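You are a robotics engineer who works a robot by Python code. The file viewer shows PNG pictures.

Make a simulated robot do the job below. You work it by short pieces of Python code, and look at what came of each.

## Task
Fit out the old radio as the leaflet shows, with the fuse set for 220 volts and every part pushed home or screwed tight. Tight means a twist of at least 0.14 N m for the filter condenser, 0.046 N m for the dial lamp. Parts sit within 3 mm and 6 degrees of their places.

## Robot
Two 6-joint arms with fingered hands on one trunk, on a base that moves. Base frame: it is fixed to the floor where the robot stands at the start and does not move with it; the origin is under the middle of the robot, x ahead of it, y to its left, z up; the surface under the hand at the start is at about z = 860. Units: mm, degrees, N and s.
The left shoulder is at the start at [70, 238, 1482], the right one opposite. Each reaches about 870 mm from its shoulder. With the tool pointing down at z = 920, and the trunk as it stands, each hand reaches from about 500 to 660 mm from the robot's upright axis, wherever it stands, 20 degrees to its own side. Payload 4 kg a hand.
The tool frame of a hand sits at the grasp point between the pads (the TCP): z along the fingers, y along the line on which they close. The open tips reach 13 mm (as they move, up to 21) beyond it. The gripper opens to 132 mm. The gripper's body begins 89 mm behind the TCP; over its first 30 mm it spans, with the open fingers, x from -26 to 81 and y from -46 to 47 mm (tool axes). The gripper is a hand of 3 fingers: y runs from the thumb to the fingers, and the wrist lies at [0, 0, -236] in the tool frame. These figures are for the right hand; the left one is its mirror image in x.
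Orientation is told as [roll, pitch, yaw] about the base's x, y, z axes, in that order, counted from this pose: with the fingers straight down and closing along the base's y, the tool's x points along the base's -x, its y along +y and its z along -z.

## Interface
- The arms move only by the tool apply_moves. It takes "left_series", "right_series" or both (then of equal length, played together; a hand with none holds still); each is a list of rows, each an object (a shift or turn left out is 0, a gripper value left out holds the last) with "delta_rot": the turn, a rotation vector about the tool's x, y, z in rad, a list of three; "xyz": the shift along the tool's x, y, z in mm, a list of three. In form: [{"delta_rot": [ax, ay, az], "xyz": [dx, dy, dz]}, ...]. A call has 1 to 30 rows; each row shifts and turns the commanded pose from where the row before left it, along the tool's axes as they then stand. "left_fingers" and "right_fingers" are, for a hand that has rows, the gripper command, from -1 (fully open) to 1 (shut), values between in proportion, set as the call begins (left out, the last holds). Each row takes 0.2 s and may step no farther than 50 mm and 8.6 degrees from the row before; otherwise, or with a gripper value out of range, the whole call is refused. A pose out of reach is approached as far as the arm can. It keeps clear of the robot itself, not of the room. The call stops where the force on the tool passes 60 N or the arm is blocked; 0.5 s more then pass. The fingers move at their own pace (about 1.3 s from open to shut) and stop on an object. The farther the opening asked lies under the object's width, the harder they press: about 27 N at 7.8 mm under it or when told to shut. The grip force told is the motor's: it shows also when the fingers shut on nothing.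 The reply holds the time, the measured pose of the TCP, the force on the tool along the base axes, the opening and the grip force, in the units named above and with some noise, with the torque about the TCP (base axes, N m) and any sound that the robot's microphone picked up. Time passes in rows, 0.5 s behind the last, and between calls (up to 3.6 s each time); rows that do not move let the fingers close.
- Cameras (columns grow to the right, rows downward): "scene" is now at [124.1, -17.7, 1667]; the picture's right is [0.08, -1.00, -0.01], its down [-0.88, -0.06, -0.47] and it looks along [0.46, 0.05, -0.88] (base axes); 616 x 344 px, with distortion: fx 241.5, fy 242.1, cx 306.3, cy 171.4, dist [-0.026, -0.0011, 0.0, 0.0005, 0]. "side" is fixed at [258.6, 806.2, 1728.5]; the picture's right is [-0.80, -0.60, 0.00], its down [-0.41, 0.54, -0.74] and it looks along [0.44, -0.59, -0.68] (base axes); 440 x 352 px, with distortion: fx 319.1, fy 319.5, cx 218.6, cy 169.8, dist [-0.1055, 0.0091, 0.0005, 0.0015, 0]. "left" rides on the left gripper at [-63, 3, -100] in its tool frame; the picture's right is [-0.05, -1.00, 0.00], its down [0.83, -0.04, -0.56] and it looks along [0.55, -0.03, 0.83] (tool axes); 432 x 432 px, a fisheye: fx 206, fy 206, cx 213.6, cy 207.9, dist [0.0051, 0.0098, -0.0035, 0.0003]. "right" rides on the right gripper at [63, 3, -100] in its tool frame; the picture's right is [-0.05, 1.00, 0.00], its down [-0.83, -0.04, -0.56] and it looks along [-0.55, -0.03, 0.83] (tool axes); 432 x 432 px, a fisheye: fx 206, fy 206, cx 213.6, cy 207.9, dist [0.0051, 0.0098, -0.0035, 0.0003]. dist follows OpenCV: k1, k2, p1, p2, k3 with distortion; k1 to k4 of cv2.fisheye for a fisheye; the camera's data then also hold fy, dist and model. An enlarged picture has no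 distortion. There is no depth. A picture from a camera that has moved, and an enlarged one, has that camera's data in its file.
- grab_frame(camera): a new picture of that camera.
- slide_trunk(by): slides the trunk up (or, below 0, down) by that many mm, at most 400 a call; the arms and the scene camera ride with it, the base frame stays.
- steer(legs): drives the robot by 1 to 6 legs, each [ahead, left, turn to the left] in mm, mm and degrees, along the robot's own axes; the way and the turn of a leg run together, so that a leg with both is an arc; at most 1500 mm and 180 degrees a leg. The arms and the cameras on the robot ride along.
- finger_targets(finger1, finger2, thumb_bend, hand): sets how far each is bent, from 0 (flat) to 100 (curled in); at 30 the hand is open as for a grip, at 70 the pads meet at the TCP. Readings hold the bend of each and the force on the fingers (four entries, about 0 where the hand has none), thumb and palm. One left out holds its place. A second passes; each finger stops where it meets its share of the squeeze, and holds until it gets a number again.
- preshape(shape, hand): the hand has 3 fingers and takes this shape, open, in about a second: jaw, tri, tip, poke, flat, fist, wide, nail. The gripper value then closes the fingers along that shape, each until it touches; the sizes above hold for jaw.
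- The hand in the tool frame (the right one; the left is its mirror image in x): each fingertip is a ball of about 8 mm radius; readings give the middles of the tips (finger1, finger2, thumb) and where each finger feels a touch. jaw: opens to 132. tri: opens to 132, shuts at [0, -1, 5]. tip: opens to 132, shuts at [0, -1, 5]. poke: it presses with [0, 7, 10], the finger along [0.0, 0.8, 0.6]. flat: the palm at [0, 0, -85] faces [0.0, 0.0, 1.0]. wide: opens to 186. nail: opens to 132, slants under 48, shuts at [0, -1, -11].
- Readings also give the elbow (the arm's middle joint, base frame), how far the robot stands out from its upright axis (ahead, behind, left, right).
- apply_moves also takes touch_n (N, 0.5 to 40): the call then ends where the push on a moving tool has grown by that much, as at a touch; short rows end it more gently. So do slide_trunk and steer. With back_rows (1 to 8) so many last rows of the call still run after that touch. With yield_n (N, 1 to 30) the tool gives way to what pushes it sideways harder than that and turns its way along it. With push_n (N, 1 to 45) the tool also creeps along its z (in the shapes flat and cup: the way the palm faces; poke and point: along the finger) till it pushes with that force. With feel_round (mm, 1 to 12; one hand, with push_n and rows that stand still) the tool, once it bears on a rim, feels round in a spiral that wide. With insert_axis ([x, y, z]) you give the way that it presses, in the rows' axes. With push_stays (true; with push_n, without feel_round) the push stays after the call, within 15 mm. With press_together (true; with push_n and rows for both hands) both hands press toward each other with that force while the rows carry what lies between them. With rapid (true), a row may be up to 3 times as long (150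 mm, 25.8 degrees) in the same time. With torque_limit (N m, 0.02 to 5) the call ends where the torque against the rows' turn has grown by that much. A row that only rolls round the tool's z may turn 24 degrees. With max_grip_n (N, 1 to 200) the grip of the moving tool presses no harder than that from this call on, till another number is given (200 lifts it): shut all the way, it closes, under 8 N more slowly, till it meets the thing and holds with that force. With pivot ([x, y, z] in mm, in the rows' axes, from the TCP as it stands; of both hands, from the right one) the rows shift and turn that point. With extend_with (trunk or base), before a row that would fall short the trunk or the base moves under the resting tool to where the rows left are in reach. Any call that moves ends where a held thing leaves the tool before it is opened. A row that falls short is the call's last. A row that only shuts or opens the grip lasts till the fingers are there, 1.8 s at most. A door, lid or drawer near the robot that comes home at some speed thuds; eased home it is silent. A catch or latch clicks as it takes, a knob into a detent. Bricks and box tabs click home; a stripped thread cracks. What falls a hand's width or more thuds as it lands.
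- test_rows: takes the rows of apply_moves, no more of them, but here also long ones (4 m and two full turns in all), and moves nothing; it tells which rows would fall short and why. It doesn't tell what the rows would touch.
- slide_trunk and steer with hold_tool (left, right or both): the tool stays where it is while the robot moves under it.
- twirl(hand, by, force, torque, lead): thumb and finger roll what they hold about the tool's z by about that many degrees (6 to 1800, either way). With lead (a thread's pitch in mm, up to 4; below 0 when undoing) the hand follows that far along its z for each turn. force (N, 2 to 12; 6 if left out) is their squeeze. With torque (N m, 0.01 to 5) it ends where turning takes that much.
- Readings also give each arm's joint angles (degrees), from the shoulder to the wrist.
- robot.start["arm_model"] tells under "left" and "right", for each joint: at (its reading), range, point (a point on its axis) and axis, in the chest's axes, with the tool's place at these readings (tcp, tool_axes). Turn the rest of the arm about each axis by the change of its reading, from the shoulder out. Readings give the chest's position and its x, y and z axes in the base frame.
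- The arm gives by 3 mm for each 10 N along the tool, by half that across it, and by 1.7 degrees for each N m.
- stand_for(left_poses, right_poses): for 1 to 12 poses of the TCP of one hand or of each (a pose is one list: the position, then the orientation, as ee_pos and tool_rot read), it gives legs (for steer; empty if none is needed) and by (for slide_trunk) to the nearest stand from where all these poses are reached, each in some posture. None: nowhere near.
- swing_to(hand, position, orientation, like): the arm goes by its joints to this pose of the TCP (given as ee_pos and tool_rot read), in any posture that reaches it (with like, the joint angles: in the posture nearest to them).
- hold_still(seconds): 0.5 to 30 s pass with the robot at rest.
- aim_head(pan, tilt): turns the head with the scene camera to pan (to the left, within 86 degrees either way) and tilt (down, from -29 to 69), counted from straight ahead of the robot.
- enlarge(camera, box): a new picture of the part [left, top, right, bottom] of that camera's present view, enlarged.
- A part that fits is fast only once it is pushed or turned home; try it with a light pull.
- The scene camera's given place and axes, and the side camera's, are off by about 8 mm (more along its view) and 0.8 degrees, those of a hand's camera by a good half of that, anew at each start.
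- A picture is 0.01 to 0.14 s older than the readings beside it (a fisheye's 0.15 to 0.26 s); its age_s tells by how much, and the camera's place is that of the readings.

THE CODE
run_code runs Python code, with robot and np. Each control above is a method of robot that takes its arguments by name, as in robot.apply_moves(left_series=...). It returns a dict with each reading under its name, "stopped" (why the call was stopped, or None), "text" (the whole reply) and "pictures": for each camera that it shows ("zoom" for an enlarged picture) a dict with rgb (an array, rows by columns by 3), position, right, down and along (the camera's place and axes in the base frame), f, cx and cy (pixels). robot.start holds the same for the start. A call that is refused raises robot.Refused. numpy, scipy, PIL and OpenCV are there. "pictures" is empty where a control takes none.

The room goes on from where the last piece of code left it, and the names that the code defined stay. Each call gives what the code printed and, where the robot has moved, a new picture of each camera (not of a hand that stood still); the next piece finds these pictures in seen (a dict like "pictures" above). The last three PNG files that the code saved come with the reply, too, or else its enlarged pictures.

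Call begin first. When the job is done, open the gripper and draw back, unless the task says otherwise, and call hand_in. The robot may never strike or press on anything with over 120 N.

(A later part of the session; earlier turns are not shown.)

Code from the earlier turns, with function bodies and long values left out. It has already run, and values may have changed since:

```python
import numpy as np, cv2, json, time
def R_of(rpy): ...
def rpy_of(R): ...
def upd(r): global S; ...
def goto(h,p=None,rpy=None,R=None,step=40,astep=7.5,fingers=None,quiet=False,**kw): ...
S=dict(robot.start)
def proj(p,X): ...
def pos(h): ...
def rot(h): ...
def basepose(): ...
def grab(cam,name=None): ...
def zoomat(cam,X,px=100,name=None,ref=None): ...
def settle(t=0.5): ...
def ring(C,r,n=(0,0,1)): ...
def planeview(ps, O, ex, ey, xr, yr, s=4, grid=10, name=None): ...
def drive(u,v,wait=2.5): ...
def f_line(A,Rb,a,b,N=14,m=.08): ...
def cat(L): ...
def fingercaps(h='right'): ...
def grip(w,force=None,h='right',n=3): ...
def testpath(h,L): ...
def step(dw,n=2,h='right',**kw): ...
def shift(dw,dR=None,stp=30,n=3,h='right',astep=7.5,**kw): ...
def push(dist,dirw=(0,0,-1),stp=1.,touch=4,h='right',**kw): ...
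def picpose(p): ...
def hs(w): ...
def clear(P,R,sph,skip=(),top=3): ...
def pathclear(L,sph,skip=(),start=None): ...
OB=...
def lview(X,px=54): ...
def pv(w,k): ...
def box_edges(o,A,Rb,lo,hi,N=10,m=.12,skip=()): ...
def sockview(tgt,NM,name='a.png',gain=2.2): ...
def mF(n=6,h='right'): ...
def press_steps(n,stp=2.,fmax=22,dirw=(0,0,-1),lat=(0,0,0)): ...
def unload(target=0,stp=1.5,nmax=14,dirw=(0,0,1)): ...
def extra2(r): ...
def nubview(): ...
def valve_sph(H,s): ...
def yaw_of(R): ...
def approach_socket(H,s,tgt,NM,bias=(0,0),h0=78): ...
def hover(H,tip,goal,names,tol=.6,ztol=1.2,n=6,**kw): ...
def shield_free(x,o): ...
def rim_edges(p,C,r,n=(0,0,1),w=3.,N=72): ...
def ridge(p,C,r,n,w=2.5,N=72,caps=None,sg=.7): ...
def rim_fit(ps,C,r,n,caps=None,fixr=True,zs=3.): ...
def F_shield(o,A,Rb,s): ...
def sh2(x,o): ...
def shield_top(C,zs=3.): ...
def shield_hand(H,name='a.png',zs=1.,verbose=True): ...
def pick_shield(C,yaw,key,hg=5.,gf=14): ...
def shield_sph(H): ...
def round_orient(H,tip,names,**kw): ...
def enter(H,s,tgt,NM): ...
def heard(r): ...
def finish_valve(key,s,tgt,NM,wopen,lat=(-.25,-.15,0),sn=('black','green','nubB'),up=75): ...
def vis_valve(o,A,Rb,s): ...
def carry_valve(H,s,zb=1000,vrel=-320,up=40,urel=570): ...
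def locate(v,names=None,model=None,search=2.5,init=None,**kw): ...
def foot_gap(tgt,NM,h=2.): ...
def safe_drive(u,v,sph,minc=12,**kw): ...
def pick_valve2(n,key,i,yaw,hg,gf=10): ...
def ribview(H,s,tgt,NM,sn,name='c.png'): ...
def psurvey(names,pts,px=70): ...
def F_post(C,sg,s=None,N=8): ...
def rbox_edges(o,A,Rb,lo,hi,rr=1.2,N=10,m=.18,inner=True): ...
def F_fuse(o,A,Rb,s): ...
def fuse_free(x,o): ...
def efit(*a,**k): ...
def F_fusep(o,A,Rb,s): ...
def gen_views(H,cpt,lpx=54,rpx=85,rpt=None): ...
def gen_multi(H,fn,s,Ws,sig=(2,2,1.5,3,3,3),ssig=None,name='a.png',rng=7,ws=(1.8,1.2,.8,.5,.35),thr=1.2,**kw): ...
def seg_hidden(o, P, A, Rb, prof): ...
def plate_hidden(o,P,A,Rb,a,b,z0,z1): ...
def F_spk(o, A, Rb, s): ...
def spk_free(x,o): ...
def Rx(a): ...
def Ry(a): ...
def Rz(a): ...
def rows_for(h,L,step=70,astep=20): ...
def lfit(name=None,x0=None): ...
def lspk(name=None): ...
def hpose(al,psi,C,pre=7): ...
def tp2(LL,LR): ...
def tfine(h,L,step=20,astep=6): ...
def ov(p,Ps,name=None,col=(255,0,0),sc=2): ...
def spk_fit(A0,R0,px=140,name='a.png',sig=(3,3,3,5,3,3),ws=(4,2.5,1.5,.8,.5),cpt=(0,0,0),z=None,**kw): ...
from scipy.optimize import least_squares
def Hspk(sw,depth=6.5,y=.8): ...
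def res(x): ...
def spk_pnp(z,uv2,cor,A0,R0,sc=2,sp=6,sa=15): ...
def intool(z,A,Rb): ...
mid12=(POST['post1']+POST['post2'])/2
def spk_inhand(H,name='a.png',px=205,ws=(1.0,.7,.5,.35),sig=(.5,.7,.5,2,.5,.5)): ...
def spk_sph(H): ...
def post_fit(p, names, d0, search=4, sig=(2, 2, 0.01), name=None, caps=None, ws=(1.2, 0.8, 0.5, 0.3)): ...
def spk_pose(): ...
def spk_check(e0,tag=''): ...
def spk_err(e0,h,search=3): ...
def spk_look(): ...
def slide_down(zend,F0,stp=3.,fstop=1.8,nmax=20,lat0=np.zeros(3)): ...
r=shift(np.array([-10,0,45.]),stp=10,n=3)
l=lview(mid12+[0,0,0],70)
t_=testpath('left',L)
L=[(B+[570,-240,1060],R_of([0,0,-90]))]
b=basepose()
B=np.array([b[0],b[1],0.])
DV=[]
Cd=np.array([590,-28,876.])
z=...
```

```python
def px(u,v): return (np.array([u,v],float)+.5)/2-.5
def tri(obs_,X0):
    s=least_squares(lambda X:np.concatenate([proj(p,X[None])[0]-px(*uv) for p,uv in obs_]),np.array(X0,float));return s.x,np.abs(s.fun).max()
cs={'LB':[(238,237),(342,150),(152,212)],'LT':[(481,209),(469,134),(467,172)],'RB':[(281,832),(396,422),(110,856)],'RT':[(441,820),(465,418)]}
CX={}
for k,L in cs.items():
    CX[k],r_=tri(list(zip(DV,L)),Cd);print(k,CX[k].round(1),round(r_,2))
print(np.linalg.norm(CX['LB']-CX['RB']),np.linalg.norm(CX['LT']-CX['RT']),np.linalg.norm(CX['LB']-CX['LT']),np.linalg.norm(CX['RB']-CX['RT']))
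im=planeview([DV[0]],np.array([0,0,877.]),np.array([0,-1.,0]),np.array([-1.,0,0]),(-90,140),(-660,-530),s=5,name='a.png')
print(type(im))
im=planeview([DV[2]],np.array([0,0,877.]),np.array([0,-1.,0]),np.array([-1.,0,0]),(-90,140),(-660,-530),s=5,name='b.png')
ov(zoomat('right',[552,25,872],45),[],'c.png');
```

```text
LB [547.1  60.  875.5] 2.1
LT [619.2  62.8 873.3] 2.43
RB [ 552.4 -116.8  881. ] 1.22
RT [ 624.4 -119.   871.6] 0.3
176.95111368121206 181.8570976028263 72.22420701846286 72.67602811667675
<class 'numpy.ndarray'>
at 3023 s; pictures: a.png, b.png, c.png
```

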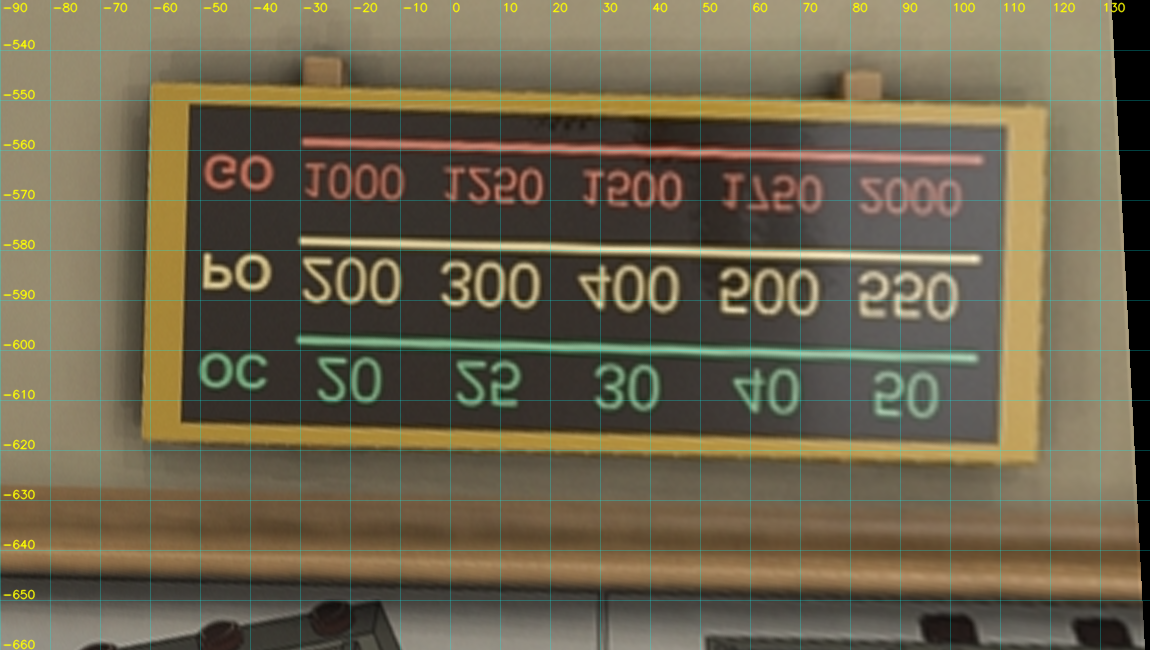

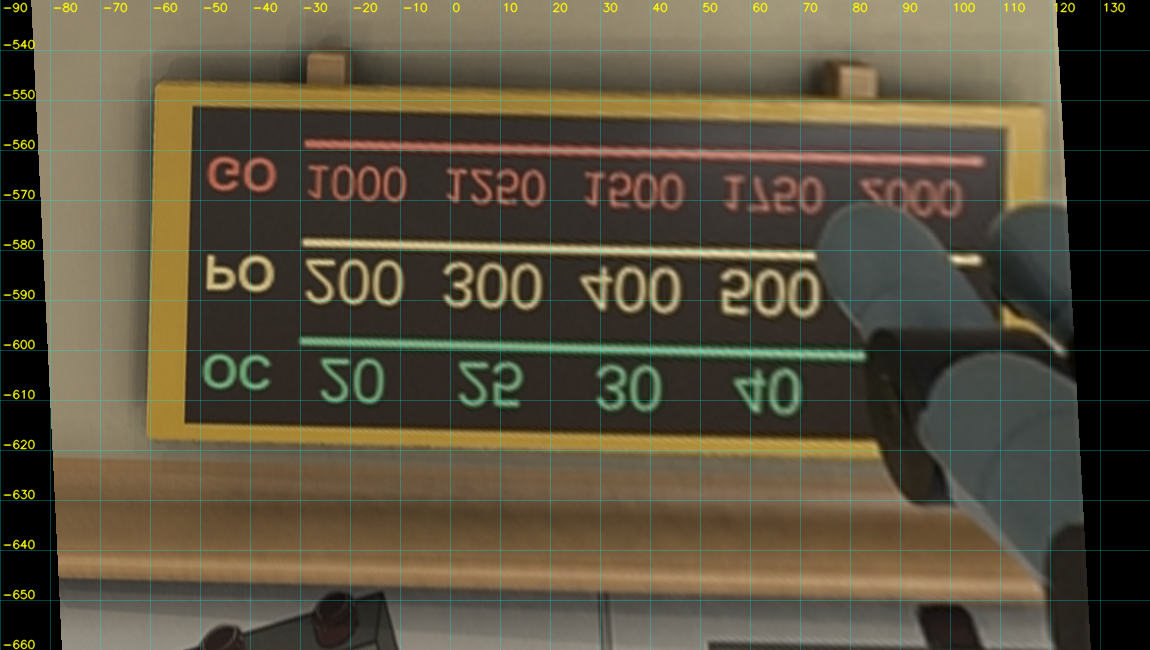

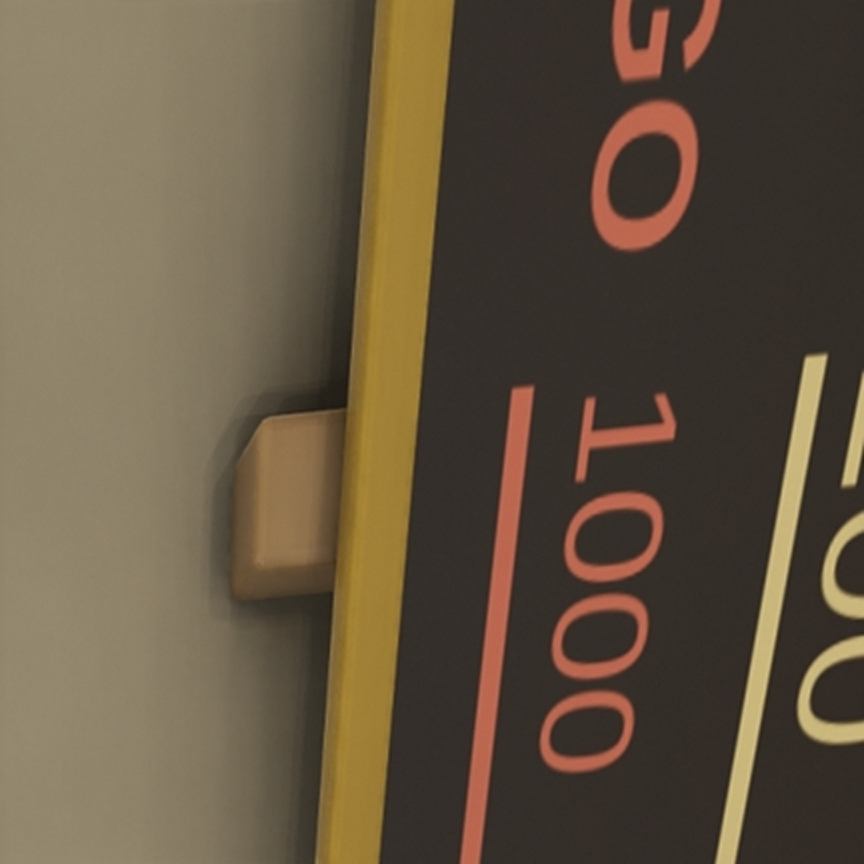

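```python
DU=Rz(1.45)@[1.,0,0];DVv=Rz(1.45)@[0,1.,0]
Cd=np.array([584.8,-28.6,876.7])
Rd=R_of([0,0,-88.55])
print(testpath('right',[(Cd+[0,0,35],Rd),(Cd+[0,0,12],Rd),(Cd+[-18,0,12],Rd)]))
grip(34,None,n=5);goto('right',Cd+[1,0,24],R=Rd,step=20);settle(.5)
F0=mF(5);r=push(14,stp=1.0,touch=1.5);print(pos('right'),mF(4)-F0,S['right_fingertips'],S['right_finger forces']);
ov(zoomat('right',Cd,190),[],'a.png');
```

```text
right hand would fall short: row 3 (row 3: the arm is stretched; short by 22.0 mm and 0.0 degrees; another posture of the arm reaches the last pose; with extend_with the robot looks for a place from which the rows are in reach)
right t 3027.4 pos [580.2 -31.  902.9] rot [ -0.2   0.3 -88.5] F [ 0.7  0.5 -1.5] M [0.01 0.01 0.02] w 33.4 g 0.0 stop None
   | right hand out of reach, approached as far as the arm can: row 6 (row 6: the arm is stretched; short by 7.0 mm and 0.0 degrees)
right t 3030.2 pos [579.2 -30.9 899. ] rot [ -0.3   0.3 -88.5] F [-0.8  0.1  0.9] M [0.   0.   0.02] w 33.4 g 0.0 stop None
   | right hand out of reach, approached as far as the arm can: row 4 (row 4: the arm is stretched; short by 3.0 mm and 0.0 degrees)
[579.2  -30.94 899.  ] [ 0.4   0.13 -0.16] [[12.3, 25.5, 4.7], [-10.7, 25.6, 5.4], [0.4, -26.1, 3.7]] [0.1, 0.0, 0.1, 0.0, 0.0, 0.0]
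at 3031 s; pictures: scene, right, side, a.png
```

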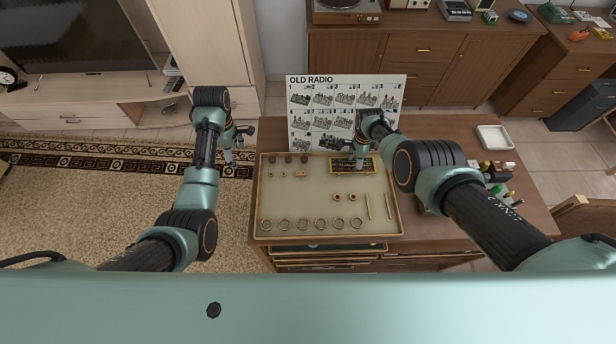

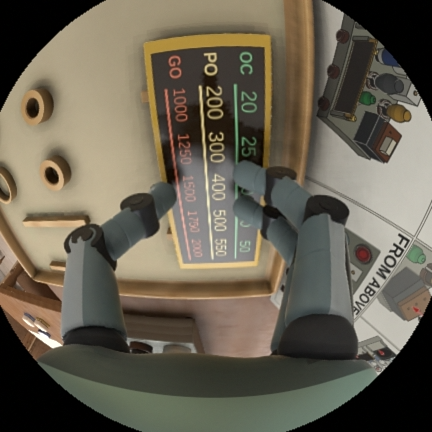

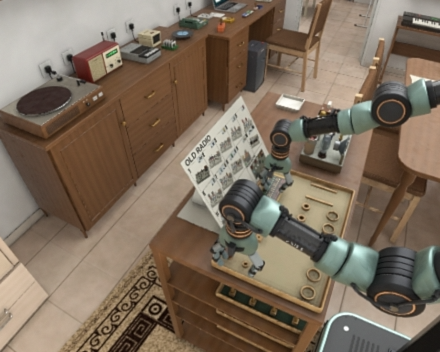

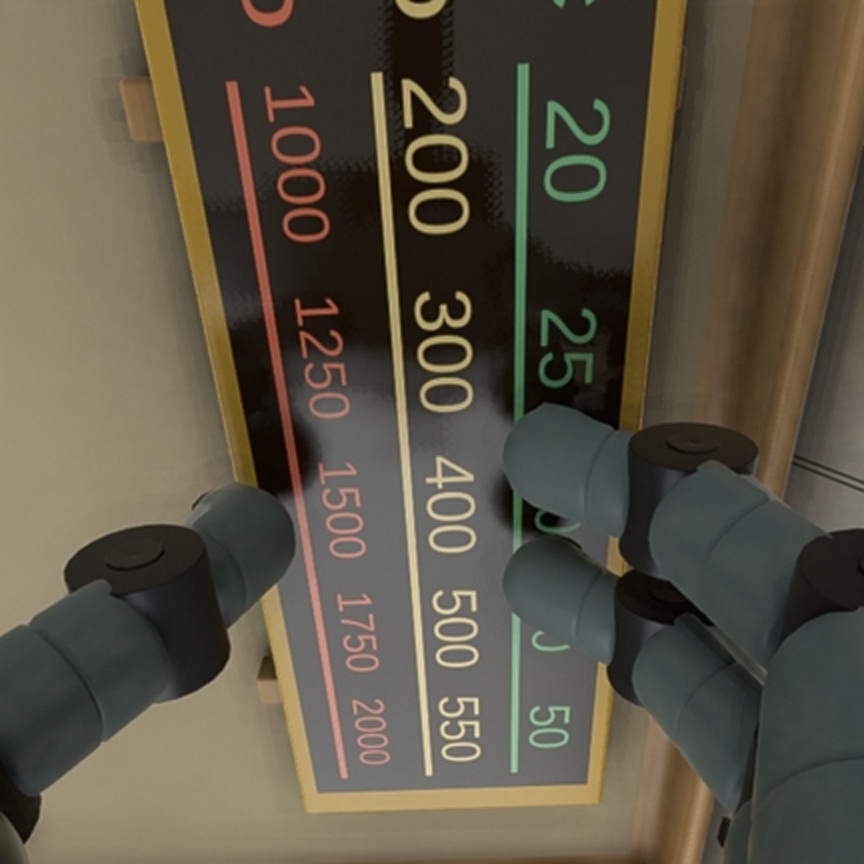

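```python
goto('right',np.array([575,-30,975.]),R=Rd);goto('left',pos('left')+[0,0,30],R=rot('left'))
r=upd(robot.slide_trunk(by=-50));settle(1);print(pos('right'),pos('left'),S['trunk travel left (down, up)'])
grip(24,None,n=4)
print(testpath('right',[(Cd+[0,0,25],Rd),(Cd+[0,0,10],Rd),(Cd+[-18,0,10],Rd)]))
```

```text
right t 3032.6 pos [571.8 -32.6 974.3] rot [  0.4  -0.2 -88.5] F [-0.5 -1.1 -0.2] M [-0.   -0.02 -0.01] w 33.4 g 0.0 stop None
left t 3033.8 pos [ 531.8  380.  1051. ] rot [  0.   -0.1 -90.2] F [-0.4 -0.  -0.2] M [0.   0.   0.01] w 61.1 g 0.0 stop None
[573.19 -30.56 924.6 ] [ 532.12  379.96 1001.  ] [-878.0, 62.0]
every row is in reach
at 3038 s; pictures: scene, right, left, side
```

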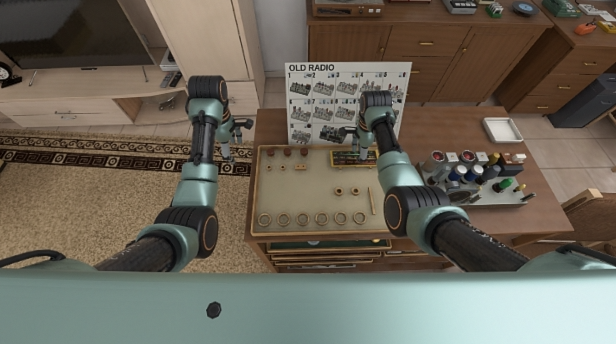

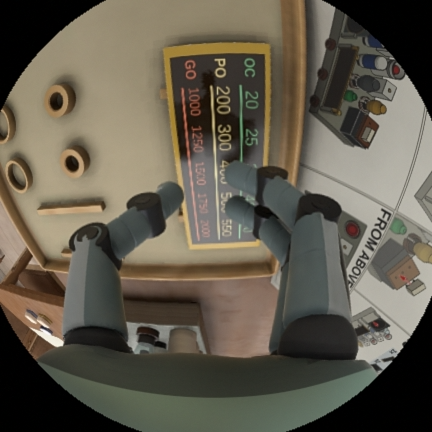

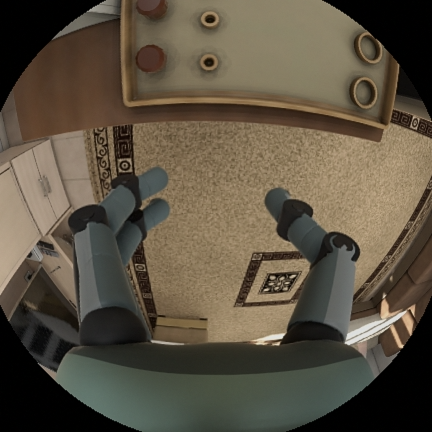

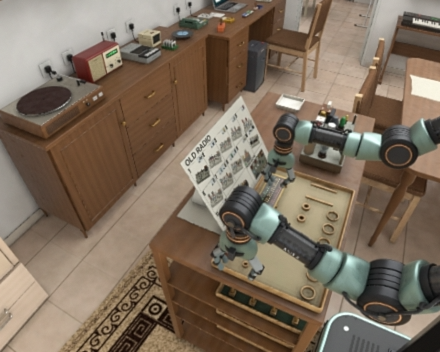

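```python
goto('right',Cd+[0,0,20],R=Rd,step=10);settle(.5);F0=mF(5)
for i in range(10):
    r=step(np.array([0,0,-1.2]),n=4);F=np.array(S['right_mean force'])-F0;print(pos('right').round(1),F.round(1),S['right_finger forces'][:5]);extra2(r)
    if F[2]>2.2: break
zt=pos('right')[2]
ov(zoomat('right',Cd,190),[],'a.png');
```

```text
right t 3038.9 pos [585.5 -29.7 896. ] rot [ -0.1   0.1 -88.8] F [-0.1 -0.1  0.1] M [0.01 0.02 0.02] w 23.7 g 0.1 stop None
[584.6 -29.8 896.6] [ 0.1 -0.5 -0. ] [0.1, 0.0, 0.1, 0.1, 0.0]
[585.2 -30.3 894.5] [ 0.2 -0.2 -0.1] [0.0, 0.0, 0.0, 0.1, 0.0]
[583.5 -30.4 892.8] [ 0.4 -0.3 -0.2] [0.1, 0.0, 0.0, 0.0, 0.1]
[583.9 -30.2 892.4] [-0.1 -0.2  0.5] [0.4, 0.2, 0.0, 0.1, 0.0]
[583.8 -28.8 892.3] [ 0.4 -0.6  3. ] [1.8, 0.3, 0.0, 0.0, 2.1]
at 3046 s; pictures: scene, right, side, a.png
```

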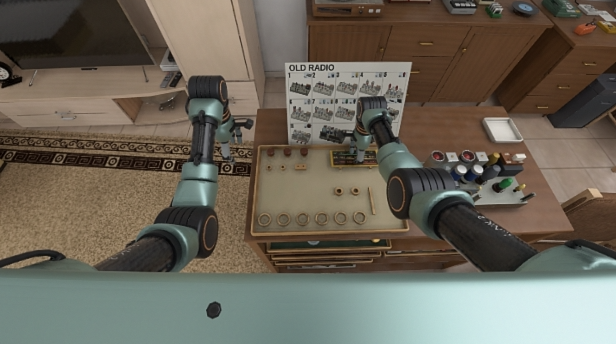

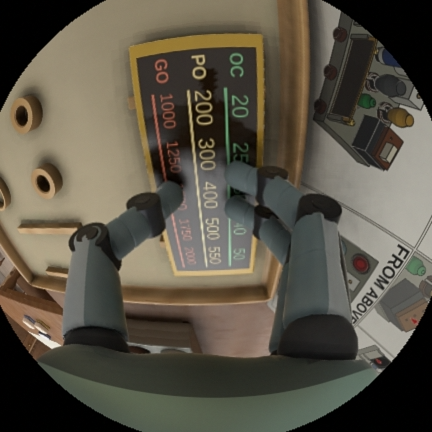

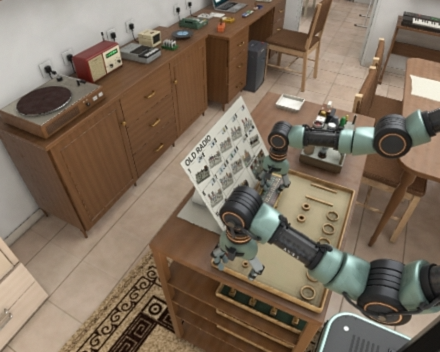

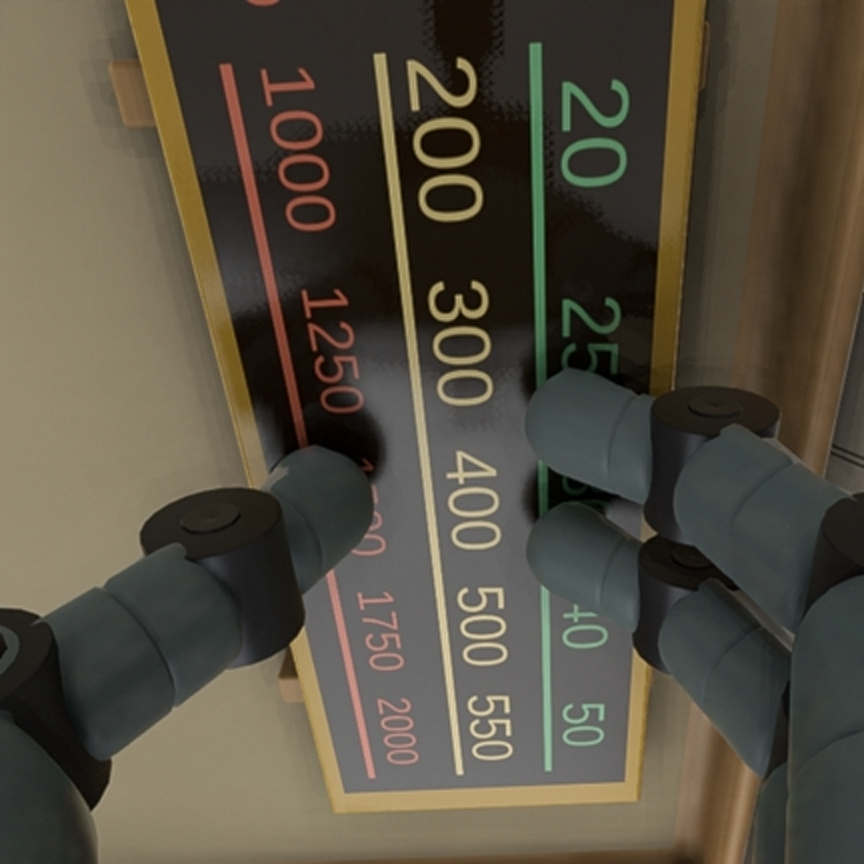

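```python
def drag(n,d=2.,Ft=3.5):
    dz=0
    for i in range(n):
        r=step(-DU*d+[0,0,dz],n=4);F=np.array(S['right_mean force'])-F0;print(pos('right').round(1),F.round(1),S['right_finger forces'][:5]);extra2(r)
        dz=float(np.clip((F[2]-Ft)*.15,-.6,.6))
        if abs(F[0])>7: break
drag(4)
ov(zoomat('right',Cd,190),[],'a.png');
```

```text
[581.3 -29.1 891.2] [0.6 0.4 2. ] [1.8, 0.3, 0.0, 0.1, 0.1]
[580.5 -29.3 891.1] [0.6 0.  2. ] [1.0, 0.9, 0.1, 0.0, 0.4]
[579.  -30.  892.5] [ 0.9 -0.2  1.8] [1.8, 0.0, 0.1, 0.0, 0.1]
[577.8 -29.7 892.4] [0.7 0.1 2.3] [2.1, 0.1, 0.1, 0.1, 0.2]
at 3051 s; pictures: scene, right, side, a.png
```

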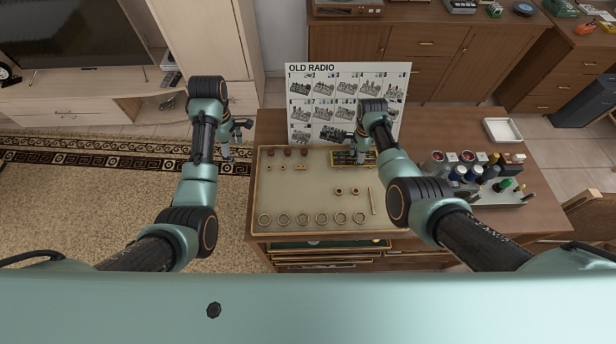

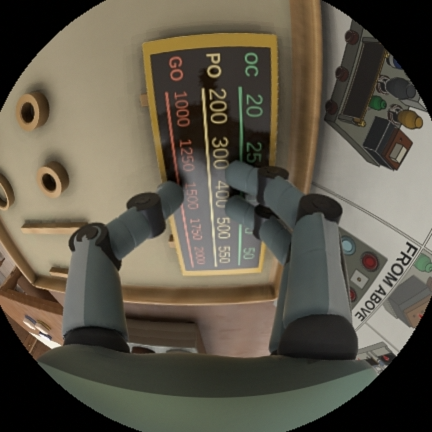

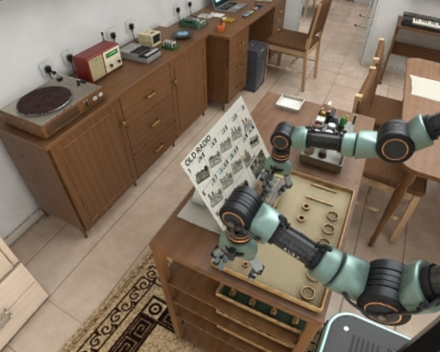

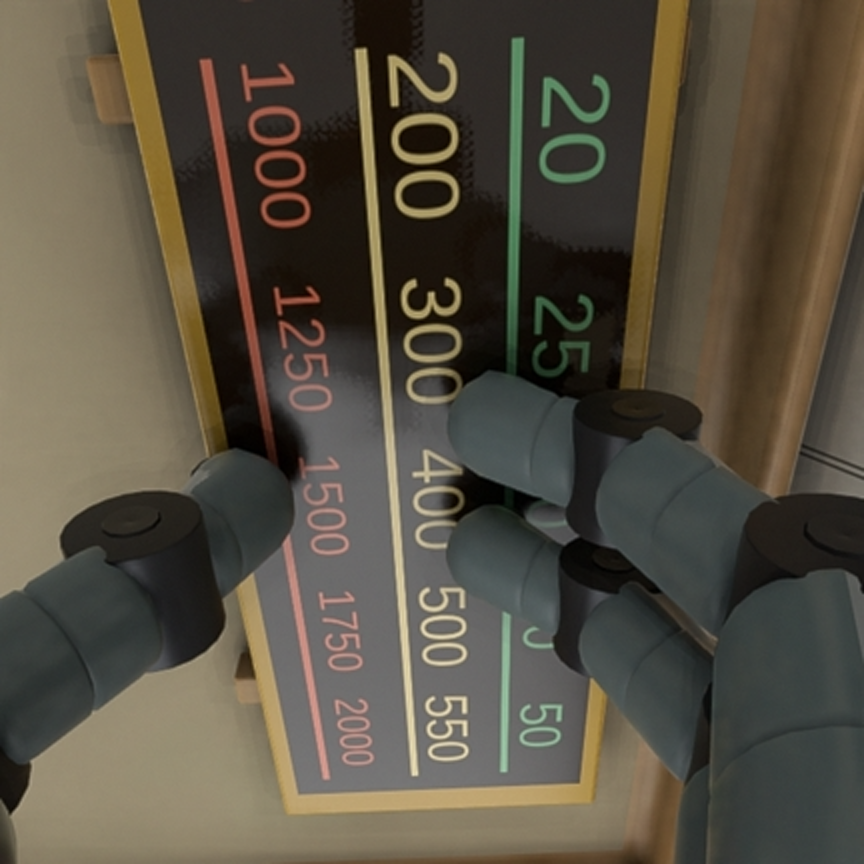

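```python
shift(np.array([0,0,25.]),stp=8);grip(132,None,n=8);print(S['right_fingertips'])
h_=hs(132);print(h_[:22].round(1))
Pk=Cd+DU*(35.5+8.3-74);Pk[2]=897
print(clear(Pk-[0,0,12],Rd,hs(132),top=6))
goto('right',Pk,R=Rd,step=10);settle(.5)
z=zoomat('right',Cd+DU*42,90);P,R=picpose(z);ft=np.array(S['right_fingertips'])@R.T+P;print(ft)
ov(z,[np.vstack([ring(f,8,f-z['position']) for f in ft[:2]]),np.vstack([ring(np.array([f[0],f[1],877.4]),8) for f in ft[:2]])],'a.png')
planeview([grab('right')],np.array([0,0,877.4]),np.array([0,-1.,0]),np.array([-1.,0,0]),(-90,140),(-660,-440),s=4,name='b.png');
```

```text
[[12.2, 73.1, 4.8], [-12.3, 73.4, 4.5], [-0.5, -74.8, 3.7]]
[[ 12.   74.    5.    8. ]
 [ 12.   76.8   2.2   8.3]
 [ 12.   79.6  -0.6   8.6]
 [ 12.   82.4  -3.4   8.9]
 [ 12.   85.2  -6.2   9.2]
 [ 12.   88.   -9.    9.5]
 [ 12.   88.   -9.    9.5]
 [ 12.   84.9 -15.6   9.7]
 [ 12.   81.8 -22.2   9.9]
 [ 12.   78.7 -28.8  10.1]
 [ 12.   75.6 -35.4  10.3]
 [ 12.   72.5 -42.   10.5]
 [ 12.   72.5 -42.   10.5]
 [ 12.   63.6 -51.2  10.6]
 [ 12.   54.7 -60.4  10.7]
 [ 12.   45.8 -69.6  10.8]
 [ 12.   36.9 -78.8  10.9]
 [ 12.   28.  -88.   11. ]
 [ 12.   75.5  12.    3. ]
 [-12.   74.    5.    8. ]
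 [-12.   76.8   2.2   8.3]
 [-12.   79.6  -0.6   8.6]]
[('rimB', -4.4), ('t_dial', -1.7), ('tray', 4.0), ('table', 7.0), ('leaflet', 23.0), ('rimR', 109.7)]
right t 3055.9 pos [555.8 -30.5 898. ] rot [ -0.    0.1 -88.8] F [ 0.  -0.4  0. ] M [ 0.01  0.01 -0.01] w 131.0 g 0.1 stop None
[[627.85 -15.76 893.91]
 [628.68 -40.25 894.19]
 [480.26 -31.65 895.05]]
at 3056 s; pictures: scene, right, side, a.png, b.png
```

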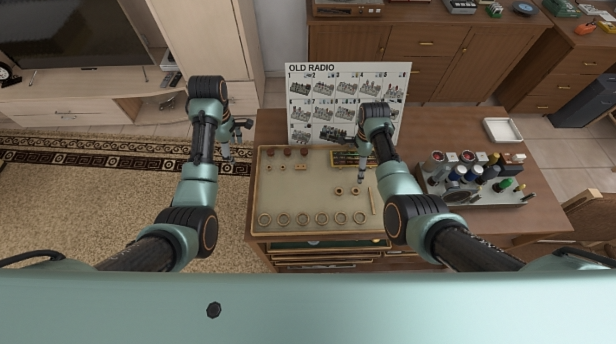

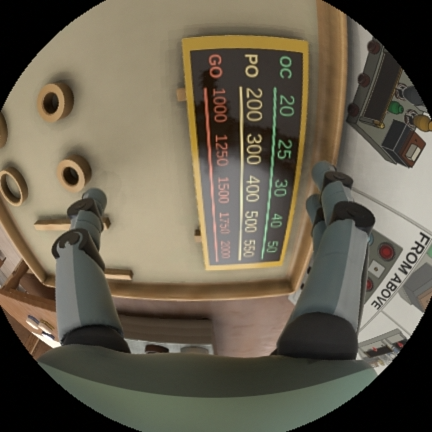

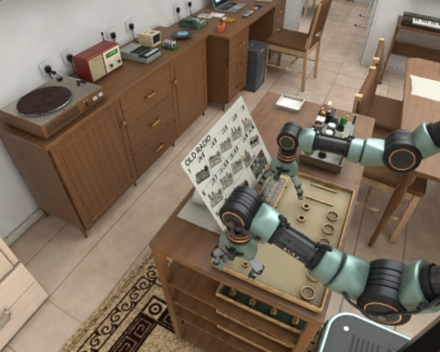

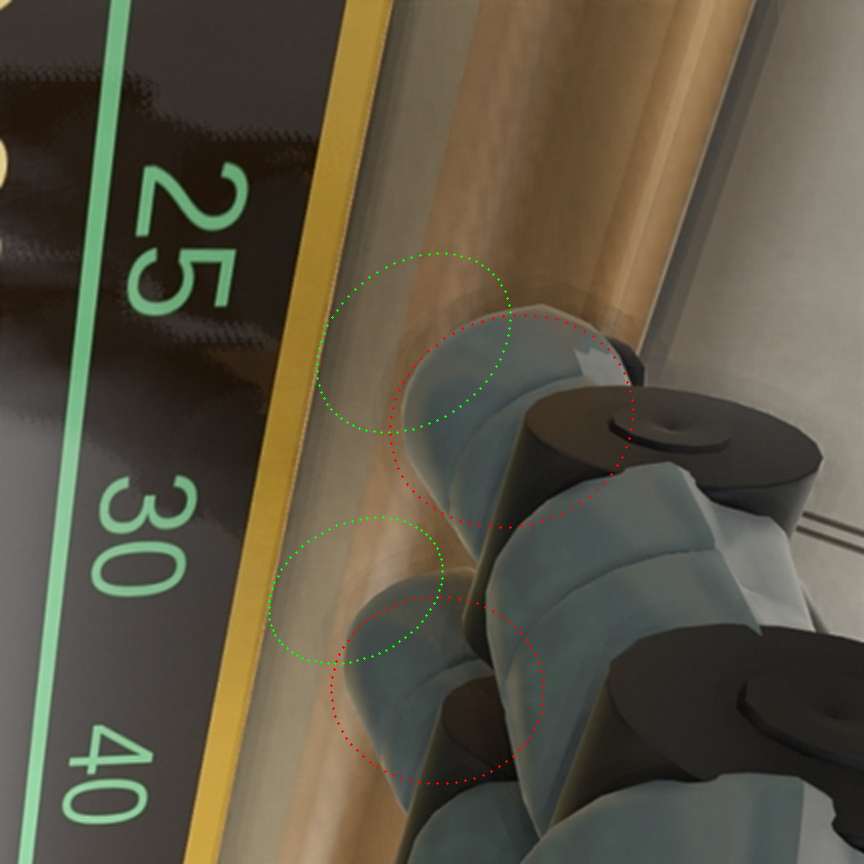

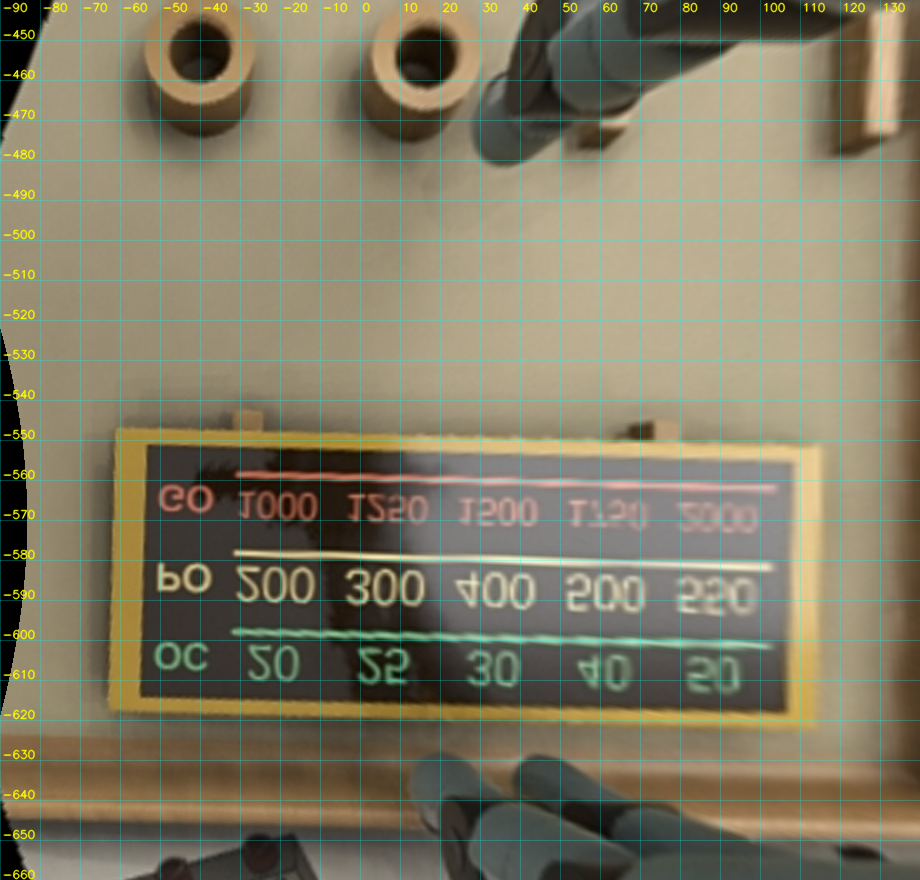

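```python
shift(-DU*.8+[0,1.5,-8],stp=3,n=4);F0=mF(5)
for i in range(8):
    r=step(np.array([0,0,-1.3]),n=4);F=np.array(S['right_mean force'])-F0;print(pos('right').round(1),F.round(1),S['right_finger forces'][:5]);extra2(r)
    if np.linalg.norm(F)>1.0 or pos('right')[2]<883.3: break
z=zoomat('right',Cd+DU*42,90);ov(z,[],'a.png');
```

```text
[554.5 -28.9 889.6] [-0.2  0.2 -0.3] [0.0, 0.0, 0.1, 0.0, 0.0]
[555.5 -28.2 887.4] [-0.4  0.3 -0. ] [0.0, 0.0, 0.1, 0.0, 0.0]
[554.3 -28.3 887.4] [-0.3  0.4  0.1] [0.1, 0.0, 0.0, 0.0, 0.1]
[555.2 -28.1 884.7] [-0.1  0.  -0.1] [0.0, 0.1, 0.0, 0.0, 0.0]
[553.5 -28.7 883.5] [0.2 0.2 0.4] [0.1, 0.2, 0.0, 0.1, 0.0]
[553.4 -29.5 883.4] [-0.1 -0.   0.3] [0.0, 0.2, 0.1, 0.0, 0.0]
[554.2 -28.5 880.6] [0.  0.1 0.5] [0.2, 0.2, 0.0, 0.1, 0.0]
at 3067 s; pictures: scene, right, side, a.png
```

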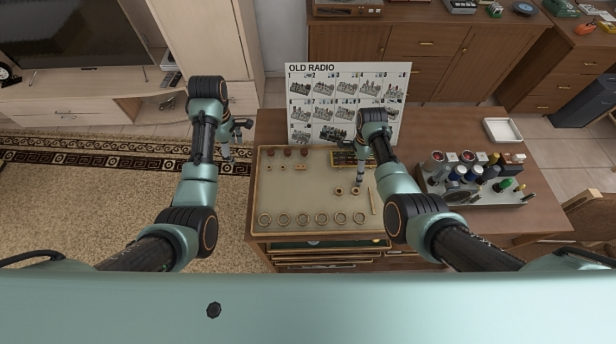

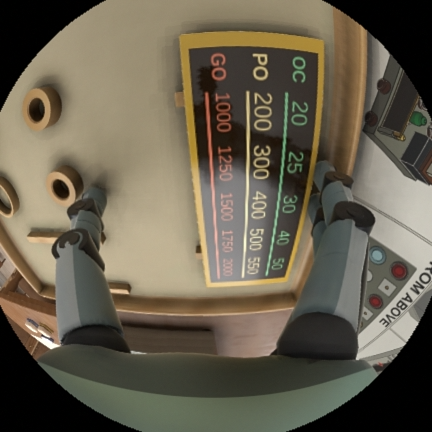

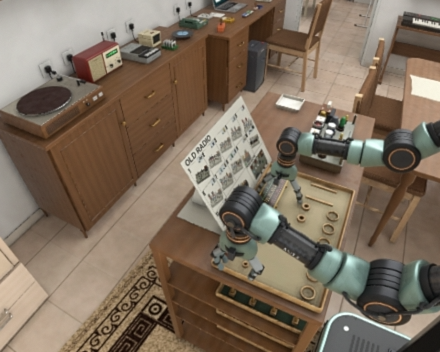

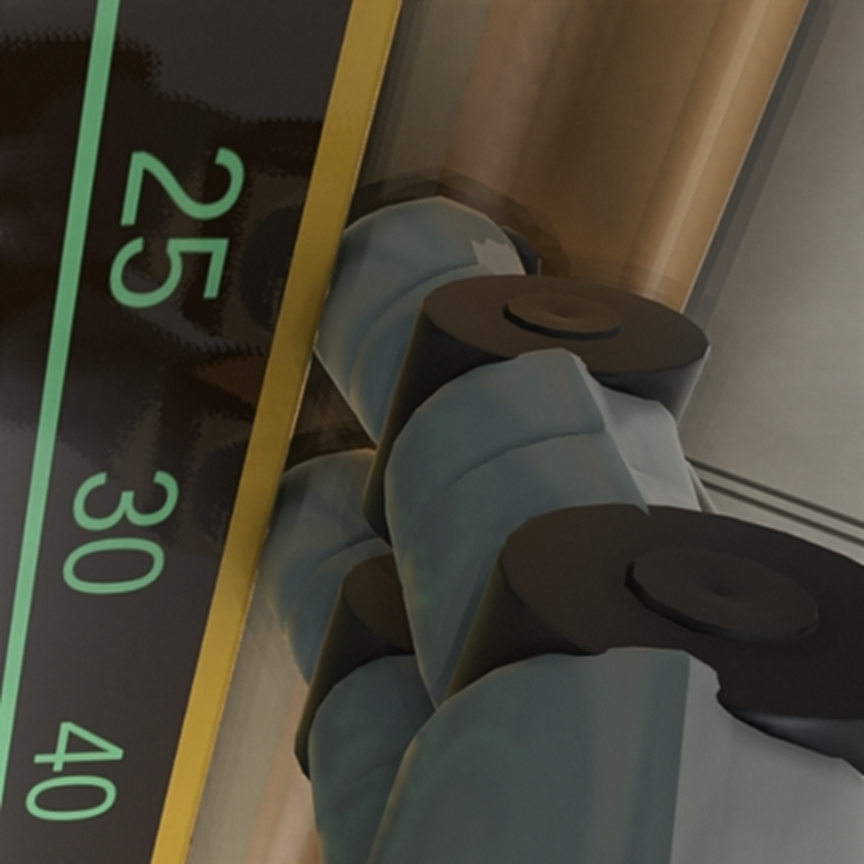

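```python
shift(np.array([0,0,1.5]),stp=1,n=3)
for w in (122,112,102,94):
    r=grip(w,8,n=5);print(S['right_width'],(mF(3)-F0).round(1),S['right_finger forces'][:5],S['right_fingertips']);extra2(r)
planeview([grab('right')],np.array([0,0,877.4]),np.array([0,-1.,0]),np.array([-1.,0,0]),(-90,140),(-660,-440),s=4,name='b.png');
```

```text
120.4 [-0.1  0.2 -0.1] [0.1, 0.1, 0.1, 0.0, 0.1] [[12.4, 68.6, 5.2], [-12.5, 67.9, 5.4], [-0.3, -70.2, 3.4]]
111.1 [-0.4  0.1  0. ] [0.1, 0.1, 0.0, 0.0, 0.1] [[12.5, 63.4, 5.6], [-11.8, 64.3, 4.9], [0.3, -64.6, 4.9]]
101.3 [-0.3  0.   0. ] [0.0, 0.0, 0.1, 0.0, 0.0] [[12.0, 58.7, 4.8], [-11.3, 58.8, 5.6], [0.3, -61.2, 5.5]]
91.9 [-0.1 -0.2  0.3] [0.0, 0.0, 0.0, 0.0, 0.1] [[12.0, 53.9, 4.8], [-11.9, 55.2, 4.9], [0.2, -56.3, 3.9]]
at 3079 s; pictures: scene, right, side, b.png
```

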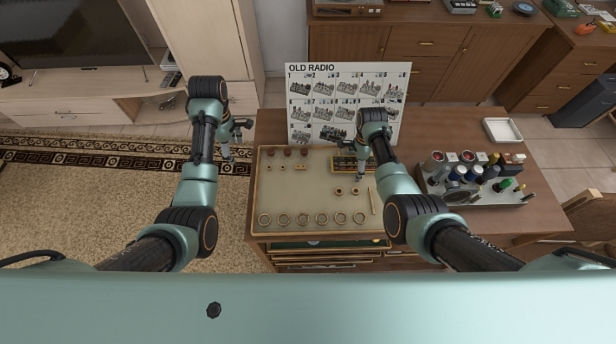

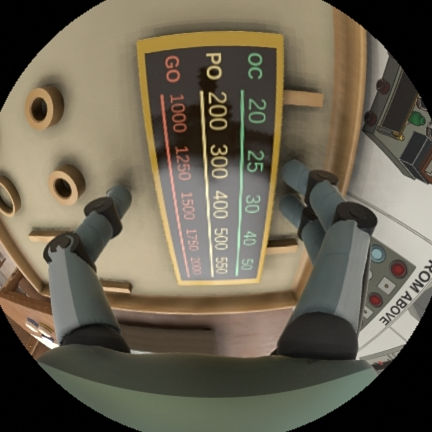

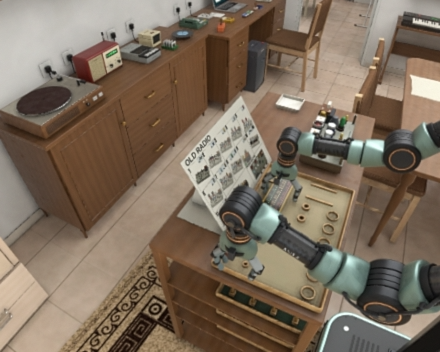

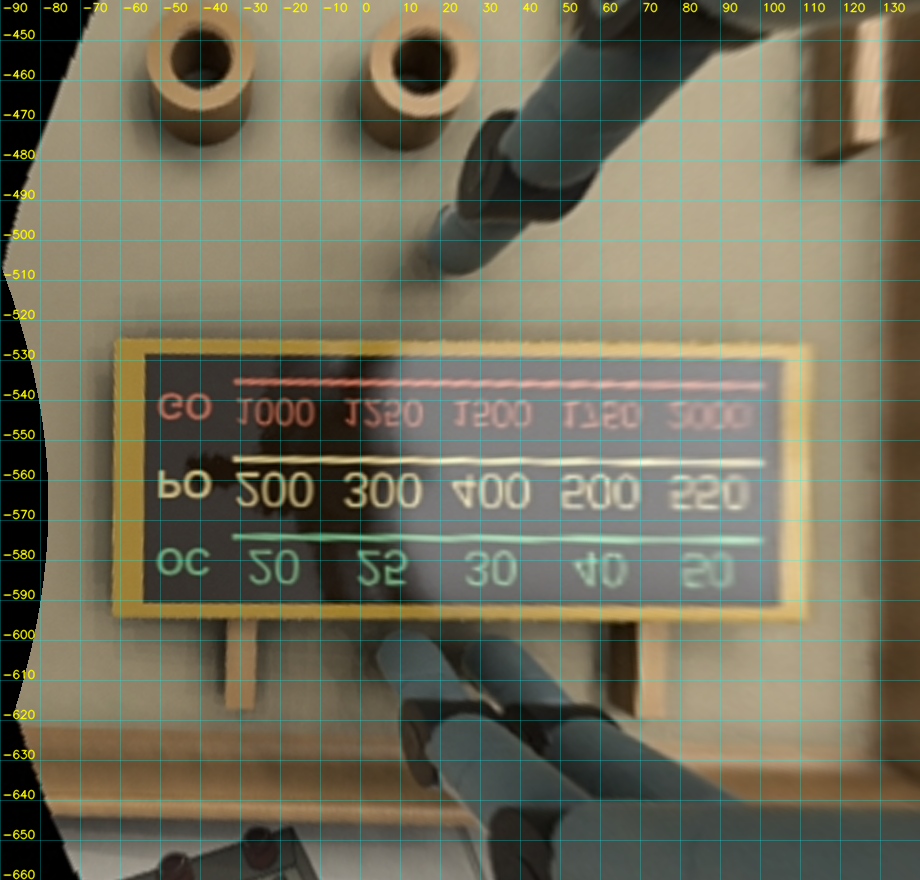

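```python
shift(np.array([0,0,30.]),stp=8);goto('right',np.array([560,-85,985.]),R=R_of([0,0,-90]));settle(.6)
DS=np.array([88.8,35.4,3.3,81.3,31.8])
def F_dial(o,A,Rb,s=None,N=24):
    a,b,t,ia,ib=DS if s is None else s
    E=box_edges(o,A,Rb,[-a,-b,0],[a,b,t],N=N,m=.04);keep=np.arange(len(E[0]))<8*N
    L=[(E[0][keep],E[1][keep])]
    I=cat([f_line(A,Rb,p,q,N,.04) for p,q in [((-ia,-ib,0),(ia,-ib,0)),((-ia,ib,0),(ia,ib,0)),((-ia,-ib,0),(-ia,ib,0)),((ia,-ib,0),(ia,ib,0))]])
    if (Rb.T@(o-A))[2]>-6: I=(I[0]+1e4*(o-A)/np.linalg.norm(o-A),I[1])
    return cat(L+[I])
def F_dface(o,A,Rb,s=None,N=24):
    a,b,t,ia,ib=DS if s is None else s
    return cat([f_line(A,Rb,p,q,N,.04) for aa,bb in((a,b),(ia,ib)) for p,q in [((-aa,-bb,0),(aa,-bb,0)),((-aa,bb,0),(aa,bb,0)),((-aa,-bb,0),(-aa,bb,0)),((aa,-bb,0),(aa,bb,0))]])
def Rflat(yaw): return Rz(yaw)@np.array([[0,-1,0],[-1,0,0],[0,0,-1.]])
Ad=np.array([560.,-27,877.2]);z=zoomat('right',Ad,185)
x=efit([z],lambda x,o:F_dface(o,Ad+x[:3],Rflat(.4+x[3]),DS+[x[4],x[5],0,x[6],x[7]]),[0]*8,[3,3,.01,1,1,1,1,1],ws=(3,2,1.2,.7,.4),caps=fingercaps(),thr=1.2)
Ad=Ad+x[:3];yd=.4+x[3];print(Ad,yd,DS+[x[4],x[5],0,x[6],x[7]]);ov(z,[F_dface(z['position'],Ad,Rflat(yd),DS+[x[4],x[5],0,x[6],x[7]])[0]],'a.png')
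xd=x
def dpose(beta,phi,PRt,xl=-25,xr=26):
    Rb=Rz(phi)@Ry(-(90-beta))@Rflat(0)
    RLt=Rb@np.diag([-1.,-1,1]);RRt=Rb@np.array([[-1,0,0],[0,0,1],[0,1,0.]]).T
    A=PRt+RRt@[0,.8,4.7]-Rb@[xr,-35.4+8,1.65]
    return A,Rb,A+Rb@[xl,0,1.65-4.7],RLt,RRt
b=basepose();B=np.array([b[0],b[1],0.])
A_,Rb_,PL,RLt,RRt=dpose(25,-60,B+[560,-130,1010]);print(A_,Rb_.round(2),PL,rpy_of(RLt),rpy_of(RRt))
```

```text
right t 3081.4 pos [561.9 -85.3 985.5] rot [  0.2   0.1 -89.7] F [-0.1  0.7  0.5] M [0.02 0.03 0.01] w 91.9 g 0.1 stop None
efit [ 0.86 -1.74  0.    0.1   0.62  0.34]
[560.86 -28.74 877.2 ] 0.49836158090136023 [89.42 35.74  3.3  81.75 31.89]
[551.86  44.06 981.27] [[-0.87 -0.21  0.45]
 [-0.5   0.37 -0.78]
 [ 0.   -0.91 -0.42]] [572.13  58.96 982.56] [  65.    0. -150.] [ -25.    0. -150.]
at 3082 s; pictures: scene, right, side, a.png
```

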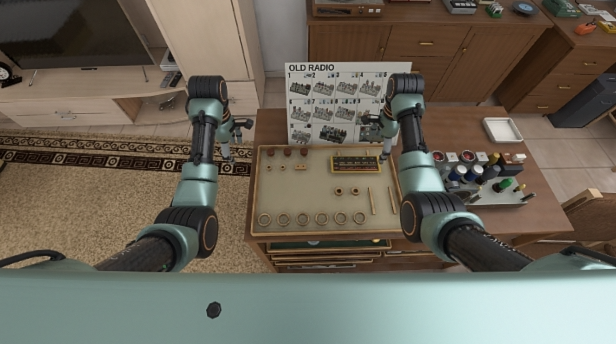

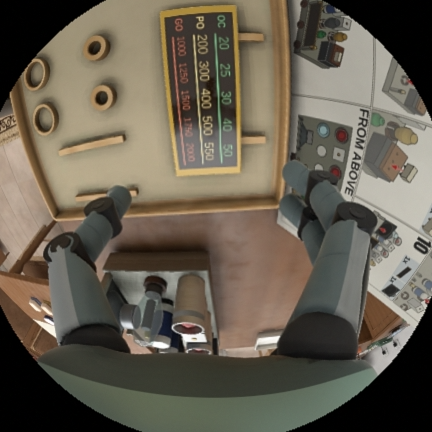

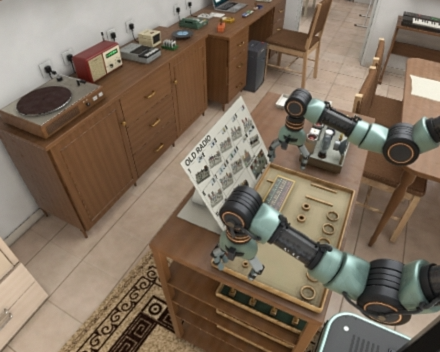

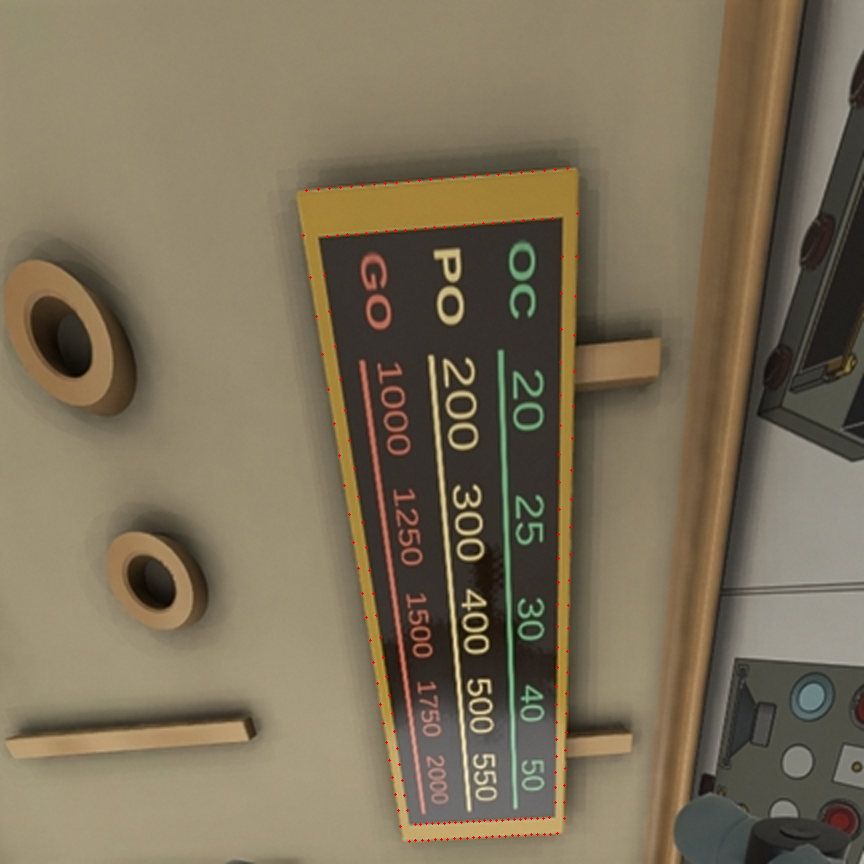

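```python
DS=np.array([88.7,35.45,3.3,81.1,31.63])
for beta,phi,c in [(25,-60,(560,-130,995)),(25,-60,(540,-100,995)),(30,-45,(570,-120,995)),(30,-70,(520,-100,995)),(35,-60,(530,-80,990)),(20,-50,(570,-150,995)),(30,-75,(500,-120,995))]:
    A_,Rb_,PL,RLt,RRt=dpose(beta,phi,B+c);PR=B+c
    print(beta,phi,c,'L:',tfine('left',[(PL,RLt),(PL-RLt[:,2]*60,RLt)],step=30,astep=8)[:115],'| R:',tfine('right',[(PR-RRt[:,2]*45,RRt),(PR,RRt)],step=30,astep=8)[:115])
```

```text
25 -60 (560, -130, 995) L: left hand would fall short: row 4, 5, 6, 7, 8, 9, 10, 11 (row 4: the arm would meet the robot's body; short by 11.0 | R: every row is in reach
25 -60 (540, -100, 995) L: left hand would fall short: row 5, 6, 7, 8, 9, 10, 11 (row 5: the arm would meet the robot's body; short by 12.0 mm | R: every row is in reach
30 -45 (570, -120, 995) L: left hand would fall short: row 4, 5, 6, 7, 8, 9, 10, 11, 13, 14 (row 4: the arm would meet the robot's body; short | R: every row is in reach
30 -70 (520, -100, 995) L: left hand would fall short: row 6, 7, 8, 9, 10, 11 (row 6: the arm would meet the robot's body; short by 13.0 mm an | R: every row is in reach
35 -60 (530, -80, 990) L: left hand would fall short: row 5, 6, 7, 8, 9, 10 (row 5: the arm would meet the robot's body; short by 23.0 mm and | R: every row is in reach
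20 -50 (570, -150, 995) L: left hand would fall short: row 4, 5, 6, 7, 8, 9, 10, 11, 12, 13, 14 (row 4: the arm would meet the robot's body; s | R: every row is in reach
30 -75 (500, -120, 995) L: left hand would fall short: row 5, 6, 7, 8, 9, 10, 11 (row 5: the arm would meet the robot's body; short by 7.0 mm  | R: right hand would fall short: row 8, 10 (row 8: joint 5 at its end (1 is at the shoulder); short by 12.0 mm and 7.0
at 3082 s; pictures: scene, side
```

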